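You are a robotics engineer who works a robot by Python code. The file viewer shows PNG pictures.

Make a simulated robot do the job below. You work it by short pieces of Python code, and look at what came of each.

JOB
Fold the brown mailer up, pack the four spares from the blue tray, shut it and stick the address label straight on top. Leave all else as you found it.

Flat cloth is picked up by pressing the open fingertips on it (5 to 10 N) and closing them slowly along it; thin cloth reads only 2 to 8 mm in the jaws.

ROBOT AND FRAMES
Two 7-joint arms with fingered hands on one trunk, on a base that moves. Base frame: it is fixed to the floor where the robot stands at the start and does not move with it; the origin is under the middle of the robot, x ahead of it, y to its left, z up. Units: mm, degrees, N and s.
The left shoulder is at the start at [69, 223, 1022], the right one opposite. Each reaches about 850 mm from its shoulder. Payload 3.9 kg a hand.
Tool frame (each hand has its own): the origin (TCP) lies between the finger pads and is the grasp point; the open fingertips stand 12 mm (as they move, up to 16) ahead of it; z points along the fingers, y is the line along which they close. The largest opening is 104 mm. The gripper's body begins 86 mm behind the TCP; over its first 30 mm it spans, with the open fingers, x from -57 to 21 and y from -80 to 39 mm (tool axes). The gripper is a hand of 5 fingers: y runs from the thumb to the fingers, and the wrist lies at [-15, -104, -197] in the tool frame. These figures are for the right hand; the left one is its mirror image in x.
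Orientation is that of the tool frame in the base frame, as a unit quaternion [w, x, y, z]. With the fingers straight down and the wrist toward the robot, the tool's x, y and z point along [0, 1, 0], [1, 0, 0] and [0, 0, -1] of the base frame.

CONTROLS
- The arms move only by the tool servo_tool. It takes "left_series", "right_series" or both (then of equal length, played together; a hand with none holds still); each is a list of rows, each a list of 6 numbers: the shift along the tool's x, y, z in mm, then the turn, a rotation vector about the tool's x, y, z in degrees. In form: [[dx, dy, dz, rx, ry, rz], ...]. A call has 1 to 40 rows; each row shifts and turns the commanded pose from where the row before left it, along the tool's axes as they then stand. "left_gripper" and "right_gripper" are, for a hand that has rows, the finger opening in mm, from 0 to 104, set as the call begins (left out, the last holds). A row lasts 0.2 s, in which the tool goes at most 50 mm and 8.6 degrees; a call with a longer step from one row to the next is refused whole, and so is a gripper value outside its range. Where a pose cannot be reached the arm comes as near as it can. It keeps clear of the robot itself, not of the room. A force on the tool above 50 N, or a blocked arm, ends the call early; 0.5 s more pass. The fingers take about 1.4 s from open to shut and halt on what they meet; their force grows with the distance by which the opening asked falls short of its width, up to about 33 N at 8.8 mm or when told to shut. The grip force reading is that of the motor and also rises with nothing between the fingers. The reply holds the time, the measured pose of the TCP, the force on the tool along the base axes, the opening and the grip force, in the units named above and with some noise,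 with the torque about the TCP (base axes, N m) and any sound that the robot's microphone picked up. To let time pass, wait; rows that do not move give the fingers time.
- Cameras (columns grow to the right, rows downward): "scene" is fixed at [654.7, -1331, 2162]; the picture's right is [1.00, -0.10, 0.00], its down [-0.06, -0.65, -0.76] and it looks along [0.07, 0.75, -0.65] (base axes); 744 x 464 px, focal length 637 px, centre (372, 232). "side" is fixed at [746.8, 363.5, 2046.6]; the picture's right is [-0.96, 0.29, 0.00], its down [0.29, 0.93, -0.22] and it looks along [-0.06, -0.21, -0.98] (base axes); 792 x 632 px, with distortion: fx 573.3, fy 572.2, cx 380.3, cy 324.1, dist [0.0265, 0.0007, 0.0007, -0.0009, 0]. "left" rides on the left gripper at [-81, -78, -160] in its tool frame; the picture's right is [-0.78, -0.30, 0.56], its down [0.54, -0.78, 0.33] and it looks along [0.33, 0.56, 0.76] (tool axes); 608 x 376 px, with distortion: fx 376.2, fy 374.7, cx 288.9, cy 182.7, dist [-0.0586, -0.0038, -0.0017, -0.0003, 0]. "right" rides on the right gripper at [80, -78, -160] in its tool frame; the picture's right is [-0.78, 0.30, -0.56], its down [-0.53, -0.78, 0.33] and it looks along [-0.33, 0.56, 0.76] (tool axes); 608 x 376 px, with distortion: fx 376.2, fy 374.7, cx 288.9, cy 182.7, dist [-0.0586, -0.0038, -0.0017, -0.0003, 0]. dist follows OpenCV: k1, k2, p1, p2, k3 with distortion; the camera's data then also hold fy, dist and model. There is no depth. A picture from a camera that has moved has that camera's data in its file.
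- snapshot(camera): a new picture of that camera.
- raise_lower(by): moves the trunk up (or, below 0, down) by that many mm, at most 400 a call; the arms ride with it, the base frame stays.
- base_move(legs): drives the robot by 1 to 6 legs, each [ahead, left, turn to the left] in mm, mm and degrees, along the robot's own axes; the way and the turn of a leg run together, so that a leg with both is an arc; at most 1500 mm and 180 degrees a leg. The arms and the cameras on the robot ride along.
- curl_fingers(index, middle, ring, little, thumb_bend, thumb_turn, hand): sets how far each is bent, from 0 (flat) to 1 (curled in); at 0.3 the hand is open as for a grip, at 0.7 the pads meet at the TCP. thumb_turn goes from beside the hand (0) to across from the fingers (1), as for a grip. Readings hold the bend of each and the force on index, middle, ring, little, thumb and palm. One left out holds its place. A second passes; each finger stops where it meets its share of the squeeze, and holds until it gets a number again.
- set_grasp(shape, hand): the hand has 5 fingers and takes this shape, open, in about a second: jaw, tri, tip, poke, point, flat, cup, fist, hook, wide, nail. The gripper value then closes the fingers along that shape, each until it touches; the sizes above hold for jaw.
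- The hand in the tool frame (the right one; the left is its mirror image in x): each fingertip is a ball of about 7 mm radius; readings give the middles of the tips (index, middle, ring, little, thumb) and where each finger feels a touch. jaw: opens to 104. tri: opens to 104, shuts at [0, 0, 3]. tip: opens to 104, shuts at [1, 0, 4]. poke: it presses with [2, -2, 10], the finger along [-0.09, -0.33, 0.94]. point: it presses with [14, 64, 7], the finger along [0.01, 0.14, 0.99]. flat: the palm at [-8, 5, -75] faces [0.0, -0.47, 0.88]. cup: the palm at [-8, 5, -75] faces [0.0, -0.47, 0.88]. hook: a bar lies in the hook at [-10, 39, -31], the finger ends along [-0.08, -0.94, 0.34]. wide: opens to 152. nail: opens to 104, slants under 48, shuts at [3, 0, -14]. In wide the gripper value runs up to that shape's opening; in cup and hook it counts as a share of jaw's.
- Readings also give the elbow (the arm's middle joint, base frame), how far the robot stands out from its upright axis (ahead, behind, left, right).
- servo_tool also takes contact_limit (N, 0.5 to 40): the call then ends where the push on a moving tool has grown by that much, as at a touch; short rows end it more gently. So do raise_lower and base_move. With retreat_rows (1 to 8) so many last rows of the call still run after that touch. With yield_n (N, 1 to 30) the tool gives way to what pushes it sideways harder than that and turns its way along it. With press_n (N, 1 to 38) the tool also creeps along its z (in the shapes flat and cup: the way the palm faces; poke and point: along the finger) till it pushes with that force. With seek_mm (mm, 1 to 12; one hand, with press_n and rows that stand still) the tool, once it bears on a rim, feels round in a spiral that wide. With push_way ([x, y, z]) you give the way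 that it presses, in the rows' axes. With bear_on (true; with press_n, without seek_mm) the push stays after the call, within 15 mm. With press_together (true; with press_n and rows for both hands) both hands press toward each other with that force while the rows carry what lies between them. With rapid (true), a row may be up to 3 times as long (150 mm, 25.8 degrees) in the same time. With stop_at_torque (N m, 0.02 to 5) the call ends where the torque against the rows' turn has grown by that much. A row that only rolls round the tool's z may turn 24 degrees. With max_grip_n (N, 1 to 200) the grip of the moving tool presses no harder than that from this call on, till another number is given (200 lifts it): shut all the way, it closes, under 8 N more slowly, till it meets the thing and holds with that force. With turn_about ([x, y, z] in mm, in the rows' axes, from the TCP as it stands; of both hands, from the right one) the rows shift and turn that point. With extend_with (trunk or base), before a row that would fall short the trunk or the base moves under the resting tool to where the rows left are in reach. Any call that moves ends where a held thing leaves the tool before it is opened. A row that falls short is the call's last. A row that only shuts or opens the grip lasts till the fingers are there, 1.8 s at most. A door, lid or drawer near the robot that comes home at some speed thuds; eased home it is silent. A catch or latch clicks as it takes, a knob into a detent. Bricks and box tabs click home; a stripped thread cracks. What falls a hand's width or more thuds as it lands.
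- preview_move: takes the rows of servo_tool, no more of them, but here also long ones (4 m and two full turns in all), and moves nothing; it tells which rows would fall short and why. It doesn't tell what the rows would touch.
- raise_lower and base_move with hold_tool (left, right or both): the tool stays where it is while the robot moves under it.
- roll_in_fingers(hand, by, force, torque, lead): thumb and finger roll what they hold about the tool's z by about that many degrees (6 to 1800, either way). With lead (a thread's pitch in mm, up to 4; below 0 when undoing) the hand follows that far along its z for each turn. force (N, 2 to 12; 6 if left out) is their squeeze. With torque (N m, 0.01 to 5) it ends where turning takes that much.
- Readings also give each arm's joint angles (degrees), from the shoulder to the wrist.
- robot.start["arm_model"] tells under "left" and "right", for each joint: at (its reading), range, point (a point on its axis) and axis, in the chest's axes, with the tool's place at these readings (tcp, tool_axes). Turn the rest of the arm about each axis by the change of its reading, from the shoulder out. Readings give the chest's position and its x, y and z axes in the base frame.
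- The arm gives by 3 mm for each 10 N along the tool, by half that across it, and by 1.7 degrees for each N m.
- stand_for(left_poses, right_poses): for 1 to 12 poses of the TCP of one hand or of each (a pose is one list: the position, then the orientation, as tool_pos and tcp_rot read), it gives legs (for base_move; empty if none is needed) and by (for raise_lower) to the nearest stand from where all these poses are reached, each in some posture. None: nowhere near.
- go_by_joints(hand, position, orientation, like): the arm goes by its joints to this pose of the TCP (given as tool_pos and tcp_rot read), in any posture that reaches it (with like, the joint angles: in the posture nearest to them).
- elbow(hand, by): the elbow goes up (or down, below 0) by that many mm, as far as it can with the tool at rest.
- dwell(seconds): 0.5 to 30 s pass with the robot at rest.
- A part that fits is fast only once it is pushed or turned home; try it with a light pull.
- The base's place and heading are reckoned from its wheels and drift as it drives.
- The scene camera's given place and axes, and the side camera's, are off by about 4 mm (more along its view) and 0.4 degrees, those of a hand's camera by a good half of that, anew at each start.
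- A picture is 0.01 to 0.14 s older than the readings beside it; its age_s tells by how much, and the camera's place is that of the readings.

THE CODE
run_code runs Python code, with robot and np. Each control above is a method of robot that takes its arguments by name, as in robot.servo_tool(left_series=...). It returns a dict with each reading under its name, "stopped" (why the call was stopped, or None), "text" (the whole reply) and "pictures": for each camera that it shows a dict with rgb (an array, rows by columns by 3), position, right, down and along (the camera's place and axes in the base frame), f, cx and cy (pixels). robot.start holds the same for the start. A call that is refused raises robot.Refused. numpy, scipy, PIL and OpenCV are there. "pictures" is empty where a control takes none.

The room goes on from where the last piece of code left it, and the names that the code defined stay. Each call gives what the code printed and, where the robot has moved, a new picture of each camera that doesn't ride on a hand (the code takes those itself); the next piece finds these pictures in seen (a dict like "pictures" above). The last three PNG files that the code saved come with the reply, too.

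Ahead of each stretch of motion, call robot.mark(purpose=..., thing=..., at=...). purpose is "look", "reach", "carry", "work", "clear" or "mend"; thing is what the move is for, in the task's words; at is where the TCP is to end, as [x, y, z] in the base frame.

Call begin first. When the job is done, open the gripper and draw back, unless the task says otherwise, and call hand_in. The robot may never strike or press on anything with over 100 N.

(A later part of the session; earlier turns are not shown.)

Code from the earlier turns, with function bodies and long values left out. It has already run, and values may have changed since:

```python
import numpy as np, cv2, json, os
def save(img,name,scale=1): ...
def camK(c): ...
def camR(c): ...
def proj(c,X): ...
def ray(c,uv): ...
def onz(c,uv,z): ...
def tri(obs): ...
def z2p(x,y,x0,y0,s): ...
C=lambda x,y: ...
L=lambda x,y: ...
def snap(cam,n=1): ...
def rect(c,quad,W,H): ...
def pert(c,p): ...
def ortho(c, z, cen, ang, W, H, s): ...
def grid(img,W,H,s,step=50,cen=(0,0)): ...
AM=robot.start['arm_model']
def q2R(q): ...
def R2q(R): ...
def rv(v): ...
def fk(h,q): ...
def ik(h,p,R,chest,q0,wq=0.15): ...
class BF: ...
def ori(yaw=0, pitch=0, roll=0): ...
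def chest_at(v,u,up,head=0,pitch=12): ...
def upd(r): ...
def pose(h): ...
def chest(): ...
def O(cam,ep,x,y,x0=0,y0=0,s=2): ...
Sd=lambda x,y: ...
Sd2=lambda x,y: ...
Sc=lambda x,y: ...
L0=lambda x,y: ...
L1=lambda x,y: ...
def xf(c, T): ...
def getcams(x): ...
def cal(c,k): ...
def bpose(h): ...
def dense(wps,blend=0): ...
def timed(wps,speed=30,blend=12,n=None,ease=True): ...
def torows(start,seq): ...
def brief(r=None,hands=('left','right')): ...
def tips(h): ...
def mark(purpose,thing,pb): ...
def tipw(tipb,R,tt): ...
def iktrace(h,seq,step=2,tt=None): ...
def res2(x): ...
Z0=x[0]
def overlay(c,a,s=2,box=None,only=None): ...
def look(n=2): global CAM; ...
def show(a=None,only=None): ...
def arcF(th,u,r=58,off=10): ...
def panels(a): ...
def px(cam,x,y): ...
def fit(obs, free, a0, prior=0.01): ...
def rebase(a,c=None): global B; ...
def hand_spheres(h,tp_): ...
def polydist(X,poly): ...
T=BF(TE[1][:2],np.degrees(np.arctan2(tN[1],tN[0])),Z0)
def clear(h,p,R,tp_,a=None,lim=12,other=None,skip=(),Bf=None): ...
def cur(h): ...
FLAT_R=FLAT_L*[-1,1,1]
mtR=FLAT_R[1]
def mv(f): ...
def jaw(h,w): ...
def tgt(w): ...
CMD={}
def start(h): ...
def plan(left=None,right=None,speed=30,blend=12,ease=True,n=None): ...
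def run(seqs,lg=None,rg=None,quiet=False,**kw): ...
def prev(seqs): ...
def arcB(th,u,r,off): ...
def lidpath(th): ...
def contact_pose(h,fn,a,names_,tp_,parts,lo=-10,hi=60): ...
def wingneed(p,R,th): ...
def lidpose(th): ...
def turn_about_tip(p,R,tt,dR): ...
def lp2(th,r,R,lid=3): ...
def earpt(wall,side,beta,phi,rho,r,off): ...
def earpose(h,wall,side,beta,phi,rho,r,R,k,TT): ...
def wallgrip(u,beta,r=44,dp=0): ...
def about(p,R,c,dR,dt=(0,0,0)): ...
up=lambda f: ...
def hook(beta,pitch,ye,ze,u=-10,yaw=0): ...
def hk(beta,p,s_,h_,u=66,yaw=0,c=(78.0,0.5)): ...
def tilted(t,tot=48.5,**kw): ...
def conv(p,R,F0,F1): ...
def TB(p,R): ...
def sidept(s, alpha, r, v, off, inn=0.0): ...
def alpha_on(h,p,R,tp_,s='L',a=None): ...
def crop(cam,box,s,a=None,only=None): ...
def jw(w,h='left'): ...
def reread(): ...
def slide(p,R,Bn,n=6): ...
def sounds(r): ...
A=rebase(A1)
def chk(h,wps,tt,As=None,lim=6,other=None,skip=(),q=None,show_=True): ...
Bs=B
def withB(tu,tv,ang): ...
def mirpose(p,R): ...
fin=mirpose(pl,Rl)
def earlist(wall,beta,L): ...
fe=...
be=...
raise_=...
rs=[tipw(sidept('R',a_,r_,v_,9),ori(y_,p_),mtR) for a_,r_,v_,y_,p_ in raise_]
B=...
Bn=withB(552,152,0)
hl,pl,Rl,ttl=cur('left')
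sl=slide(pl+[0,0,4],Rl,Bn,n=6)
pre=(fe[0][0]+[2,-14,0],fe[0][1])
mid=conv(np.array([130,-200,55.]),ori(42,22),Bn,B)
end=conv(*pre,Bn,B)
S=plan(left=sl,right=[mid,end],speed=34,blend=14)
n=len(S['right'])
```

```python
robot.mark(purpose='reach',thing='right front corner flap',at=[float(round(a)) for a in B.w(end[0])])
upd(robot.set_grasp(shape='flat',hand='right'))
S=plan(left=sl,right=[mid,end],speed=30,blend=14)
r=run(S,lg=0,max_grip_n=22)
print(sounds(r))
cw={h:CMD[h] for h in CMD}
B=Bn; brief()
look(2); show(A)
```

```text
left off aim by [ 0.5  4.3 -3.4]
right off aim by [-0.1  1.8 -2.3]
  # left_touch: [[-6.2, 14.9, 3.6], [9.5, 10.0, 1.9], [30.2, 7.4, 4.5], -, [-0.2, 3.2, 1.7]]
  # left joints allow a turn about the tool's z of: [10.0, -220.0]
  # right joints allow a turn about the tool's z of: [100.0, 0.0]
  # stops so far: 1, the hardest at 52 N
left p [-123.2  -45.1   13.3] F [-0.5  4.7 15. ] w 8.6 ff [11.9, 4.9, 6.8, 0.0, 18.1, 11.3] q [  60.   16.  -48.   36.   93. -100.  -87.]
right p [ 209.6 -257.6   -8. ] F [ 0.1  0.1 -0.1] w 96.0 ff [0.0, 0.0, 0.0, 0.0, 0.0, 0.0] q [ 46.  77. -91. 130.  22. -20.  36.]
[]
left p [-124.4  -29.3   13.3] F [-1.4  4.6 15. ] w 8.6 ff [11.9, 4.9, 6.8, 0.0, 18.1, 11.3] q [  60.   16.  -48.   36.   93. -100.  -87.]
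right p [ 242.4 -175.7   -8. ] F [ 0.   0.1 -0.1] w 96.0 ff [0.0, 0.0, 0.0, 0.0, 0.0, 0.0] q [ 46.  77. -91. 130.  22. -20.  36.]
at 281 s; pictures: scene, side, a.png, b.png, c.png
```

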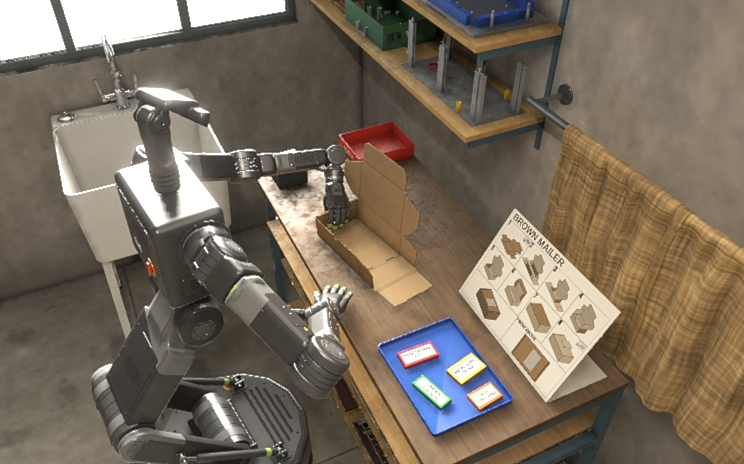

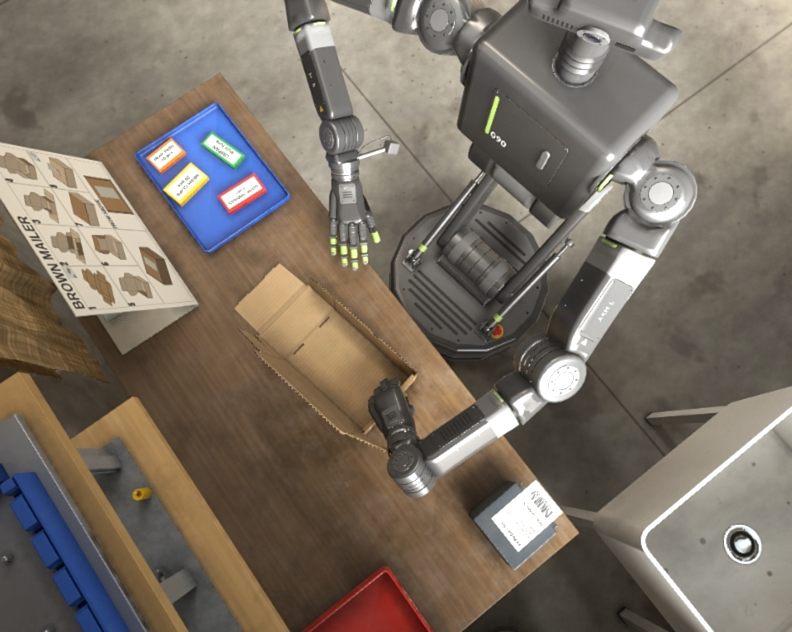

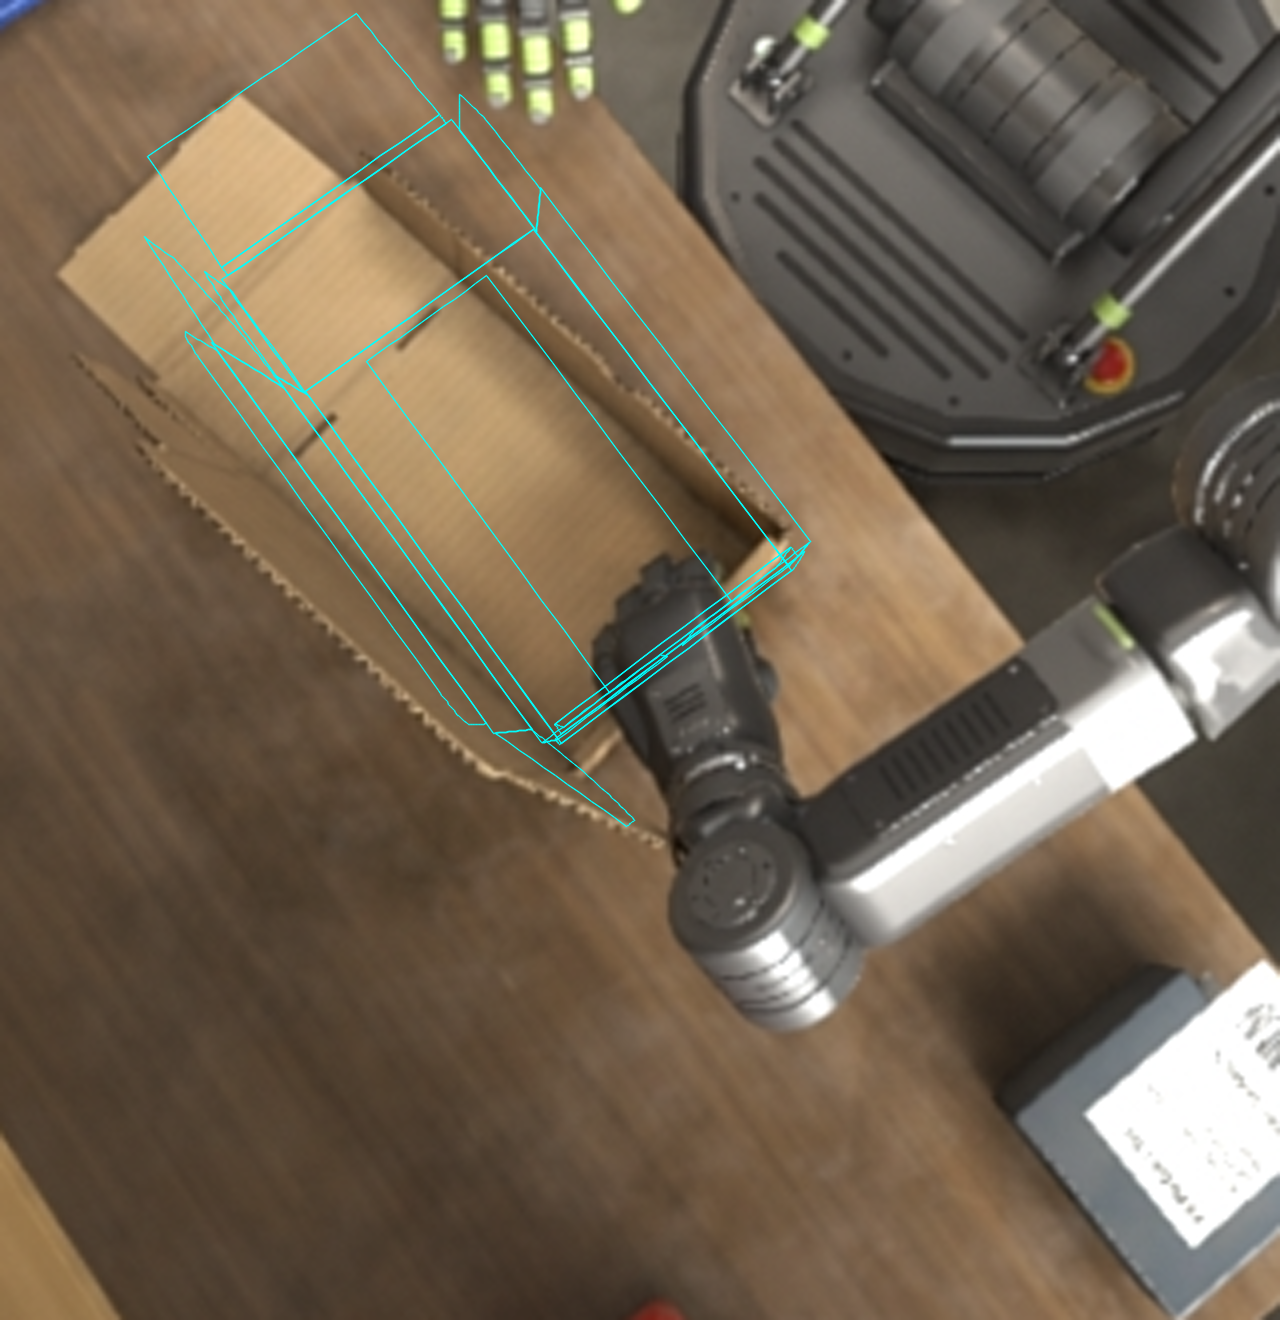

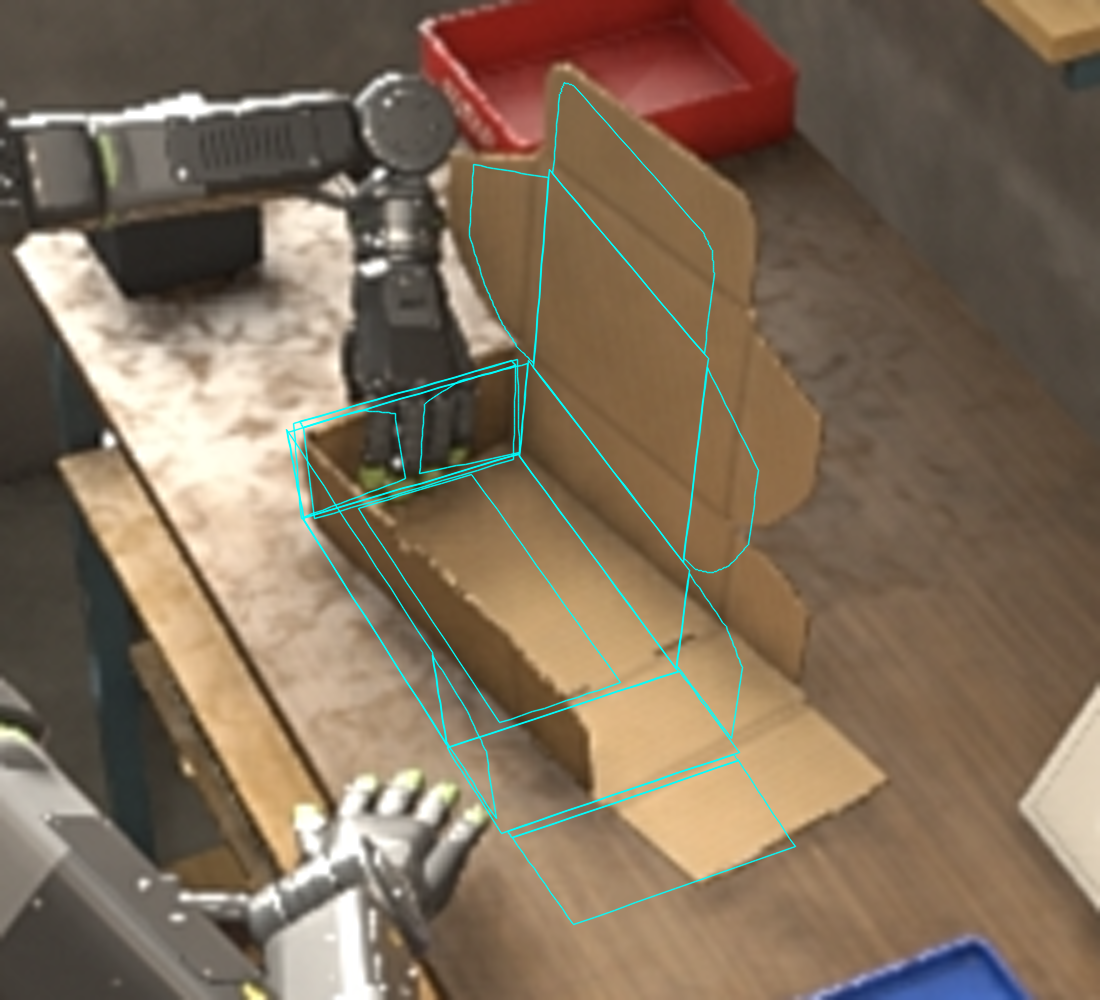

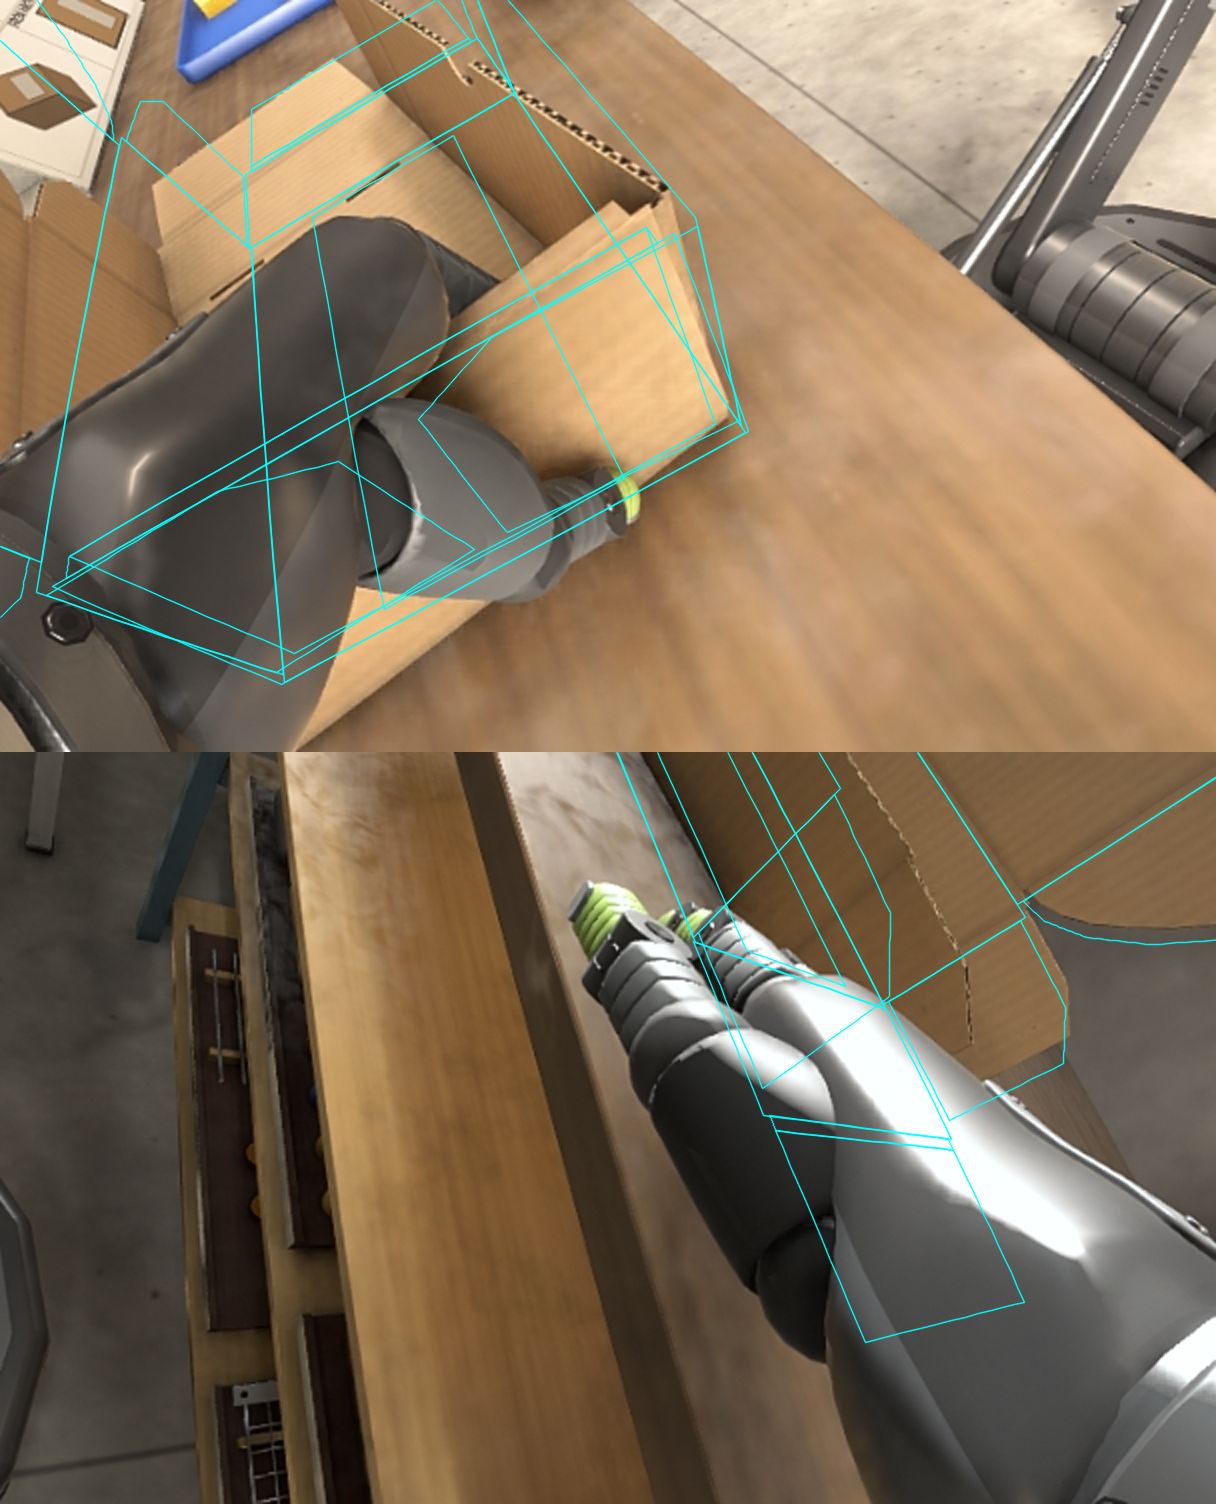

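```python
obs=[('side','inR',1,240,96),('side','inR',2,58,274),('scene','inR',1,698,880),('scene','inR',2,888,777),('side','sideL',1,790,542),('side','sideL',2,579,773),
     ('side','wingL',5,664,845),('side','wingR',5,74,354),('scene','wingL',5,452,152)]
A1=fit(obs,['du','dv','yaw','ry','back'],{**A,'yaw':10})
A=rebase(A1); show(A)
print('box in T',T.l(B.w([0,0,0])).round(), B.ang-T.ang)
brief(); h,p,R,tt=cur('left'); print(R.round(2).tolist(), tips('left').round(1))
```

```text
{'front': 85, 'du': -8.3, 'dv': 25.0, 'yaw': 11.0, 'back': 84.3, 'lid': 0.5, 'frontL': 90, 'frontR': 0, 'rx': 0, 'dz': 0, 'wingL': 17, 'backL': 90, 'ry': -0.0, 'sideL': 90, 'sideR': 0, 'inL': 180, 'spL': 0, 'wingR': 0}
res [0.4 0.4 0.6 0.3 0.9 0.6 0.6 0.5 0.5]
frame [755.7 184.5 823.7] 31.1
box in T [544. 177.   0.] 11.0
left p [-124.3  -31.2   13.3] F [-0.5  4.8 15. ] w 8.6 ff [11.9, 4.9, 6.8, 0.0, 18.1, 11.3] q [  60.   16.  -48.   36.   93. -100.  -87.]
right p [ 207.8 -244.8   -8. ] F [ 0.1  0.1 -0.1] w 96.0 ff [0.0, 0.0, 0.0, 0.0, 0.0, 0.0] q [ 46.  77. -91. 130.  22. -20.  36.]
[[0.31, 0.95, 0.06], [0.91, -0.28, -0.31], [-0.28, 0.16, -0.95]] [[-108.4  -42.    14.2]
 [-106.4  -26.1   10. ]
 [-106.9   -8.6    7.7]
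 [ -97.1    7.3   15.2]
 [-125.9  -32.5   11.6]]
at 281 s; pictures: a.png, b.png, c.png
```

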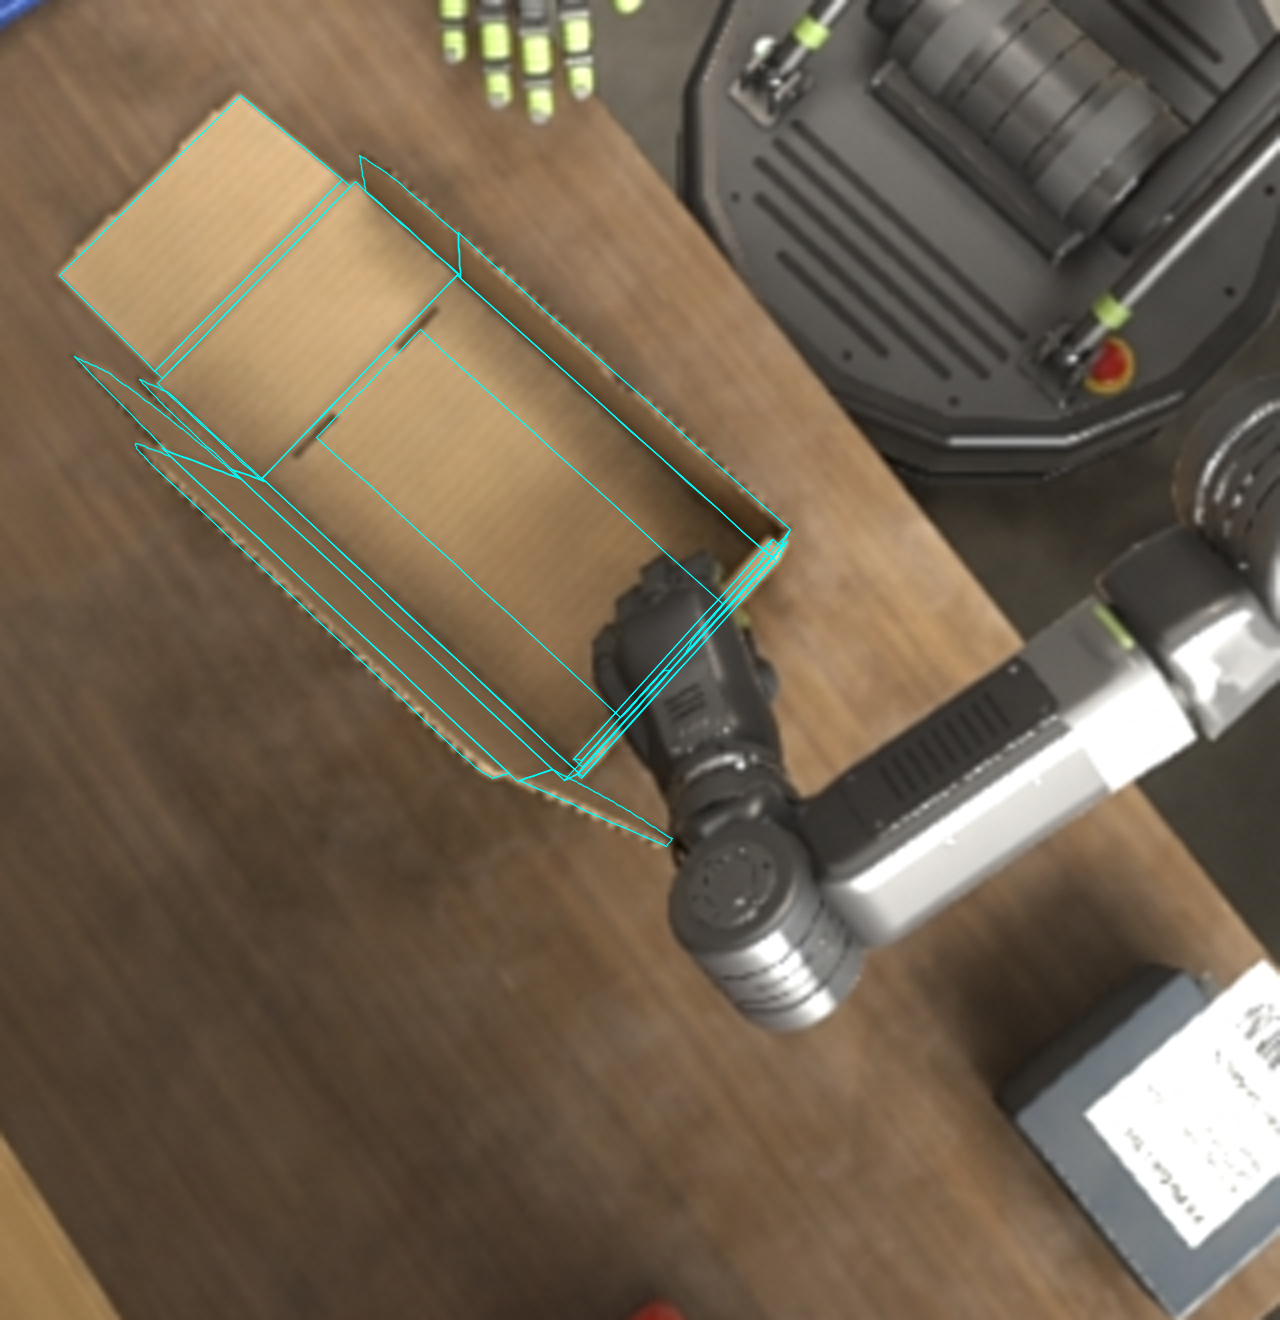

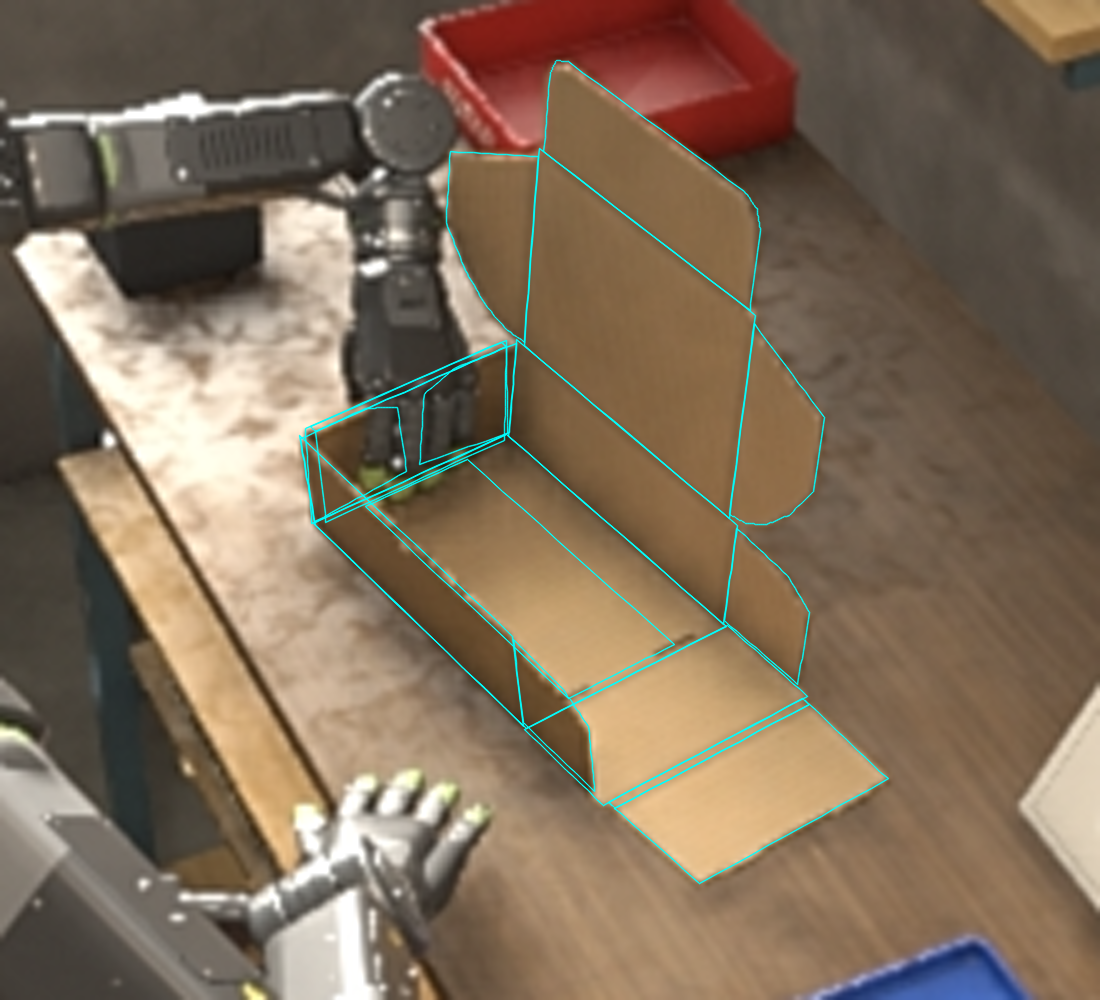

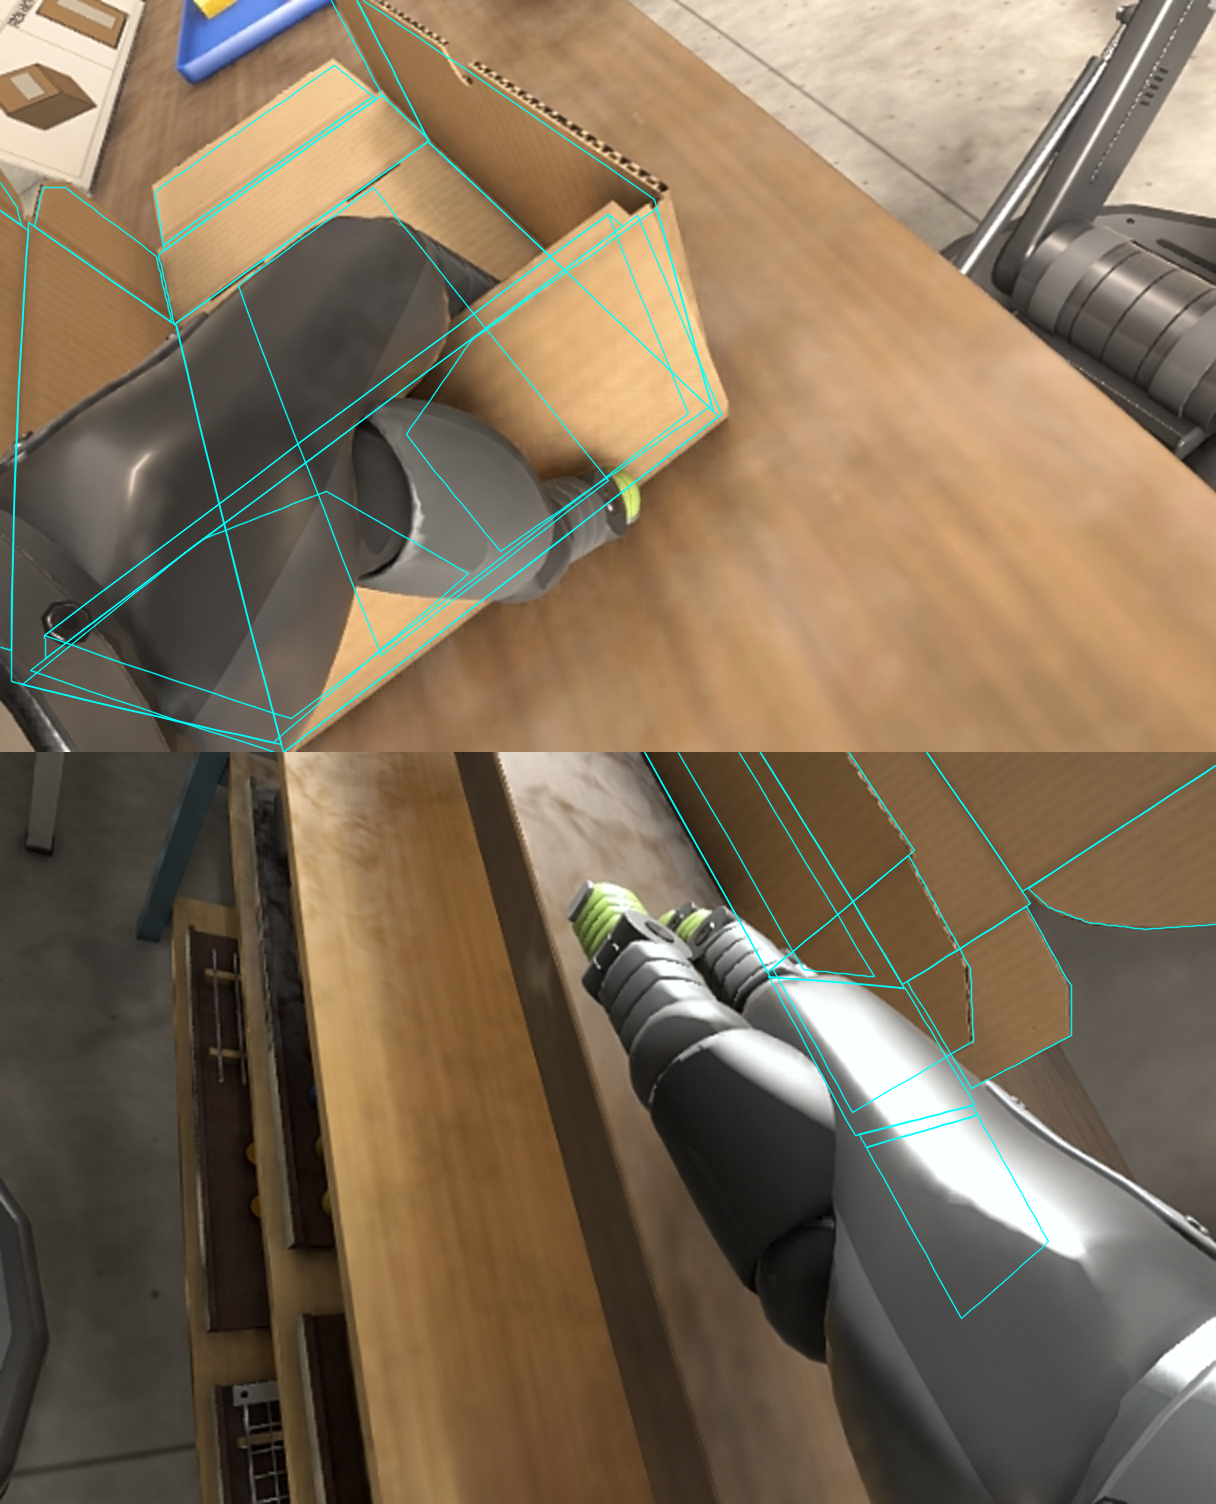

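```python
Bs=B
h,pc,Rc,tt=cur('left')
print(clear('left',pc,Rc,tt,A,lim=25,skip=('inL','sideL','frontL','backL','spineL','base','table')))
raise_=[(4,172,-25,66,6),(8,132,-25,68,8),(16,132,-25,70,13),(30,133,-24,73,19),(44,135,-22,77,22),(58,138,-20,81,23),(72,140,-18,84,24)]
rs=[tipw(sidept('R',a_,r_,v_,9),ori(y_,p_),mtR) for a_,r_,v_,y_,p_ in raise_]
pl,Rl=about(pc,Rc,[-115,-25,0],rv([0,0,12]))
try:
  for cand in [(560,122,11),(540,112,11),(570,108,11)]:
    B=withB(*cand); print('=====',cand,'robot in box',B.l([304.3,-87,Z0]).round())
    chk('left',[(pl,Rl),about(pl,Rl,[-119,0,-3],rv([0,-7,0]))],ttl,None,lim=40,skip=('table',))
    q=chk('right',[fe[0],fe[3],fe[-1],be[0],be[-1],rs[0],rs[1],rs[3],rs[6],fin],FLAT_R,None,lim=15)
finally: B=Bs
print(np.array(AM['right']['range']).tolist())
```

```text
{'flange/wingL': -10, 'wrist/wingL': 2, 'palm/wingL': 8}
===== (560, 122, 11) robot in box [  -6. -470.    0.]
0 [-123  -33   13] q [ 50  34 -55  71 105 -82 -65] err 0 0 elb [-385 -223  207] {}
1 [-125  -33   13] q [ 48  35 -54  68 111 -82 -72] err 0 0 elb [-389 -230  202] {}
0 [ 241 -163   -6] q [ 37  78 -74 119  90 -20 -37] err 0 0 elb [ 540 -426  312] {}
1 [221 -39  -4] q [ 43  51 -57  86 107 -58 -70] err 0 0 elb [ 473 -324  226] {}
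2 [152 -12  -5] q [ 54  32 -62  65 107 -79 -89] err 0 0 elb [ 389 -239  216] {}
3 [262  97 -15] q [  68   17  -47    8   98  -84 -110] err 2 1 elb [ 315 -175  266] {}
4 [164  -3  -6] q [ 37  39 -44  86  86 -58 -52] err 0 0 elb [ 425 -311  176] {}
5 [380 -77 -28] q [ 18  59 -25  82 103 -65 -76] err 0 0 elb [ 499 -412  215] {'middle_tip/table': -1, 'ring_tip/table': 2, 'index_tip/table': 3, 'thumb/tray': 8, 'middle/table': 11, 'little_tip/table': 12}
6 [340 -74 -25] q [ 18  56 -25  86 100 -65 -73] err 0 0 elb [ 490 -408  201] {'middle_tip/table': 5, 'ring_tip/table': 8, 'index_tip/table': 9}
7 [324 -62   6] q [ 19  51 -19  80 108 -73 -82] err 0 0 elb [ 476 -397  185] {}
8 [257 -38  69] q [ 33  47 -27  81 112 -80 -79] err 0 0 elb [ 461 -343  193] {}
9 [124 -34  13] q [ 54  29 -58  67 103 -83 -69] err 0 0 elb [ 373 -233  209] {}
===== (540, 112, 11) robot in box [  15. -464.    0.]
0 [-123  -33   13] q [ 49  37 -54  73 106 -83 -67] err 0 0 elb [-378 -226  210] {}
1 [-125  -33   13] q [ 47  38 -53  69 112 -82 -74] err 0 0 elb [-381 -232  205] {}
0 [ 241 -163   -6] q [ 43  76 -82 122  77 -19 -23] err 0 0 elb [ 559 -410  310] {}
1 [221 -39  -4] q [ 44  51 -59  89 105 -56 -67] err 0 0 elb [ 492 -315  226] {}
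2 [152 -12  -5] q [ 54  31 -62  68 106 -77 -86] err 0 0 elb [ 407 -232  213] {}
3 [262  97 -15] q [  63   21  -51   23  102  -82 -101] err 0 0 elb [ 357 -186  245] {}
4 [164  -3  -6] q [ 38  39 -48  89  84 -56 -48] err 0 0 elb [ 444 -302  176] {}
5 [380 -77 -28] q [ 17  60 -27  87 102 -61 -72] err 0 0 elb [ 523 -410  217] {'middle_tip/table': -1, 'ring_tip/table': 2, 'index_tip/table': 3, 'middle/table': 11, 'little_tip/table': 12, 'index/table': 14}
6 [340 -74 -25] q [ 17  56 -27  90  99 -62 -69] err 0 0 elb [ 513 -405  202] {'middle_tip/table': 5, 'ring_tip/table': 8, 'index_tip/table': 9}
7 [324 -62   6] q [ 17  51 -19  85 107 -70 -79] err 0 0 elb [ 497 -397  183] {}
8 [257 -38  69] q [ 31  46 -27  85 111 -78 -76] err 0 0 elb [ 479 -341  187] {}
9 [124 -34  13] q [ 53  27 -58  69 102 -82 -66] err 0 0 elb [ 388 -226  204] {}
===== (570, 108, 11) robot in box [ -13. -454.    0.]
0 [-123  -33   13] q [ 48  35 -55  76 104 -80 -63] err 0 0 elb [-399 -216  202] {}
1 [-125  -33   13] q [ 46  36 -53  73 110 -80 -70] err 0 0 elb [-403 -224  197] {}
0 [ 241 -163   -6] q [ 35  81 -74 121  92 -18 -41] err 0 0 elb [ 536 -422  323] {}
1 [221 -39  -4] q [ 42  54 -57  89 108 -57 -70] err 0 0 elb [ 476 -322  231] {}
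2 [152 -12  -5] q [ 53  35 -61  70 107 -78 -88] err 0 0 elb [ 397 -236  215] {}
3 [262  97 -15] q [  62   24  -50   24  103  -83 -103] err 0 0 elb [ 345 -184  244] {}
4 [164  -3  -6] q [ 36  43 -46  90  88 -56 -52] err 0 0 elb [ 433 -307  183] {}
5 [380 -77 -28] q [ 14  61 -24  84 105 -64 -77] err 0 0 elb [ 499 -410  223] {'middle_tip/table': -1, 'ring_tip/table': 2, 'index_tip/table': 3, 'thumb/tray': 6, 'little/tray': 7, 'thumb_tip/tray': 7}
6 [340 -74 -25] q [ 14  58 -22  88 102 -64 -74] err 0 0 elb [ 489 -407  207] {'middle_tip/table': 5, 'ring_tip/table': 8, 'index_tip/table': 9}
7 [324 -62   6] q [ 15  53 -16  83 109 -73 -82] err 0 0 elb [ 474 -397  188] {}
8 [257 -38  69] q [ 29  49 -25  84 113 -80 -79] err 0 0 elb [ 461 -343  193] {}
9 [124 -34  13] q [ 52  31 -57  72 103 -83 -68] err 0 0 elb [ 380 -230  205] {}
[[-66.0, 170.0], [-23.0, 147.0], [-147.0, 147.0], [2.0, 144.0], [-164.0, 164.0], [-115.0, 115.0], [-172.0, 172.0]]
at 281 s; pictures: none, as the robot has not moved
```

```python
Bn=withB(540,112,11)
h,pr,Rr,_=cur('right'); print(clear('right',*conv(pr,Rr,B,Bn),FLAT_R,A,lim=30,Bf=Bn))
p0,R0=start('left')
p1,R1=about(p0,R0,[-115,-20,0],rv([0,0,8]))
tgt=conv(p1,R1,Bn,B)
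S=plan(left=[tgt],speed=14)
mark('carry','mailer, nearer for its right side',tgt[0])
r=run(S); print(sounds(r))
B=Bn; brief()
look(2); show(A)
```

```text
{'ring_tip/frontR': 8, 'ring/frontR': 16, 'middle_tip/frontR': 16, 'little_tip/frontR': 21, 'middle_tip/table': 25, 'middle/frontR': 26}
left off aim by [ 1.3 -0.6 -2.3]
  # left_touch: [[-5.8, 14.7, 2.5], [9.5, 9.8, 3.1], [30.2, 7.5, 5.0], -, [0.2, 3.6, 2.5]]
  # left joints allow a turn about the tool's z of: [100.0, -230.0]
  # stops so far: 1, the hardest at 52 N
left p [-137.3 -100.4   14.4] F [1.7 3.8 5.8] w 8.6 ff [9.6, 5.6, 6.9, 0.1, 17.8, 8.5] q [ 45.  31. -42.  72.  95. -93. -66.]
[]
left p [-121.3  -37.3   14.4] F [1.7 3.8 5.8] w 8.6 ff [9.6, 5.6, 6.9, 0.1, 17.8, 8.5] q [ 45.  31. -42.  72.  95. -93. -66.]
right p [ 224.1 -181.4   -8.1] F [-0.2  0.2 -0.3] w 96.0 ff [0.0, 0.0, 0.1, 0.0, 0.0, 0.1] q [ 46.  77. -91. 130.  22. -20.  36.]
at 283 s; pictures: scene, side, a.png, b.png, c.png
```

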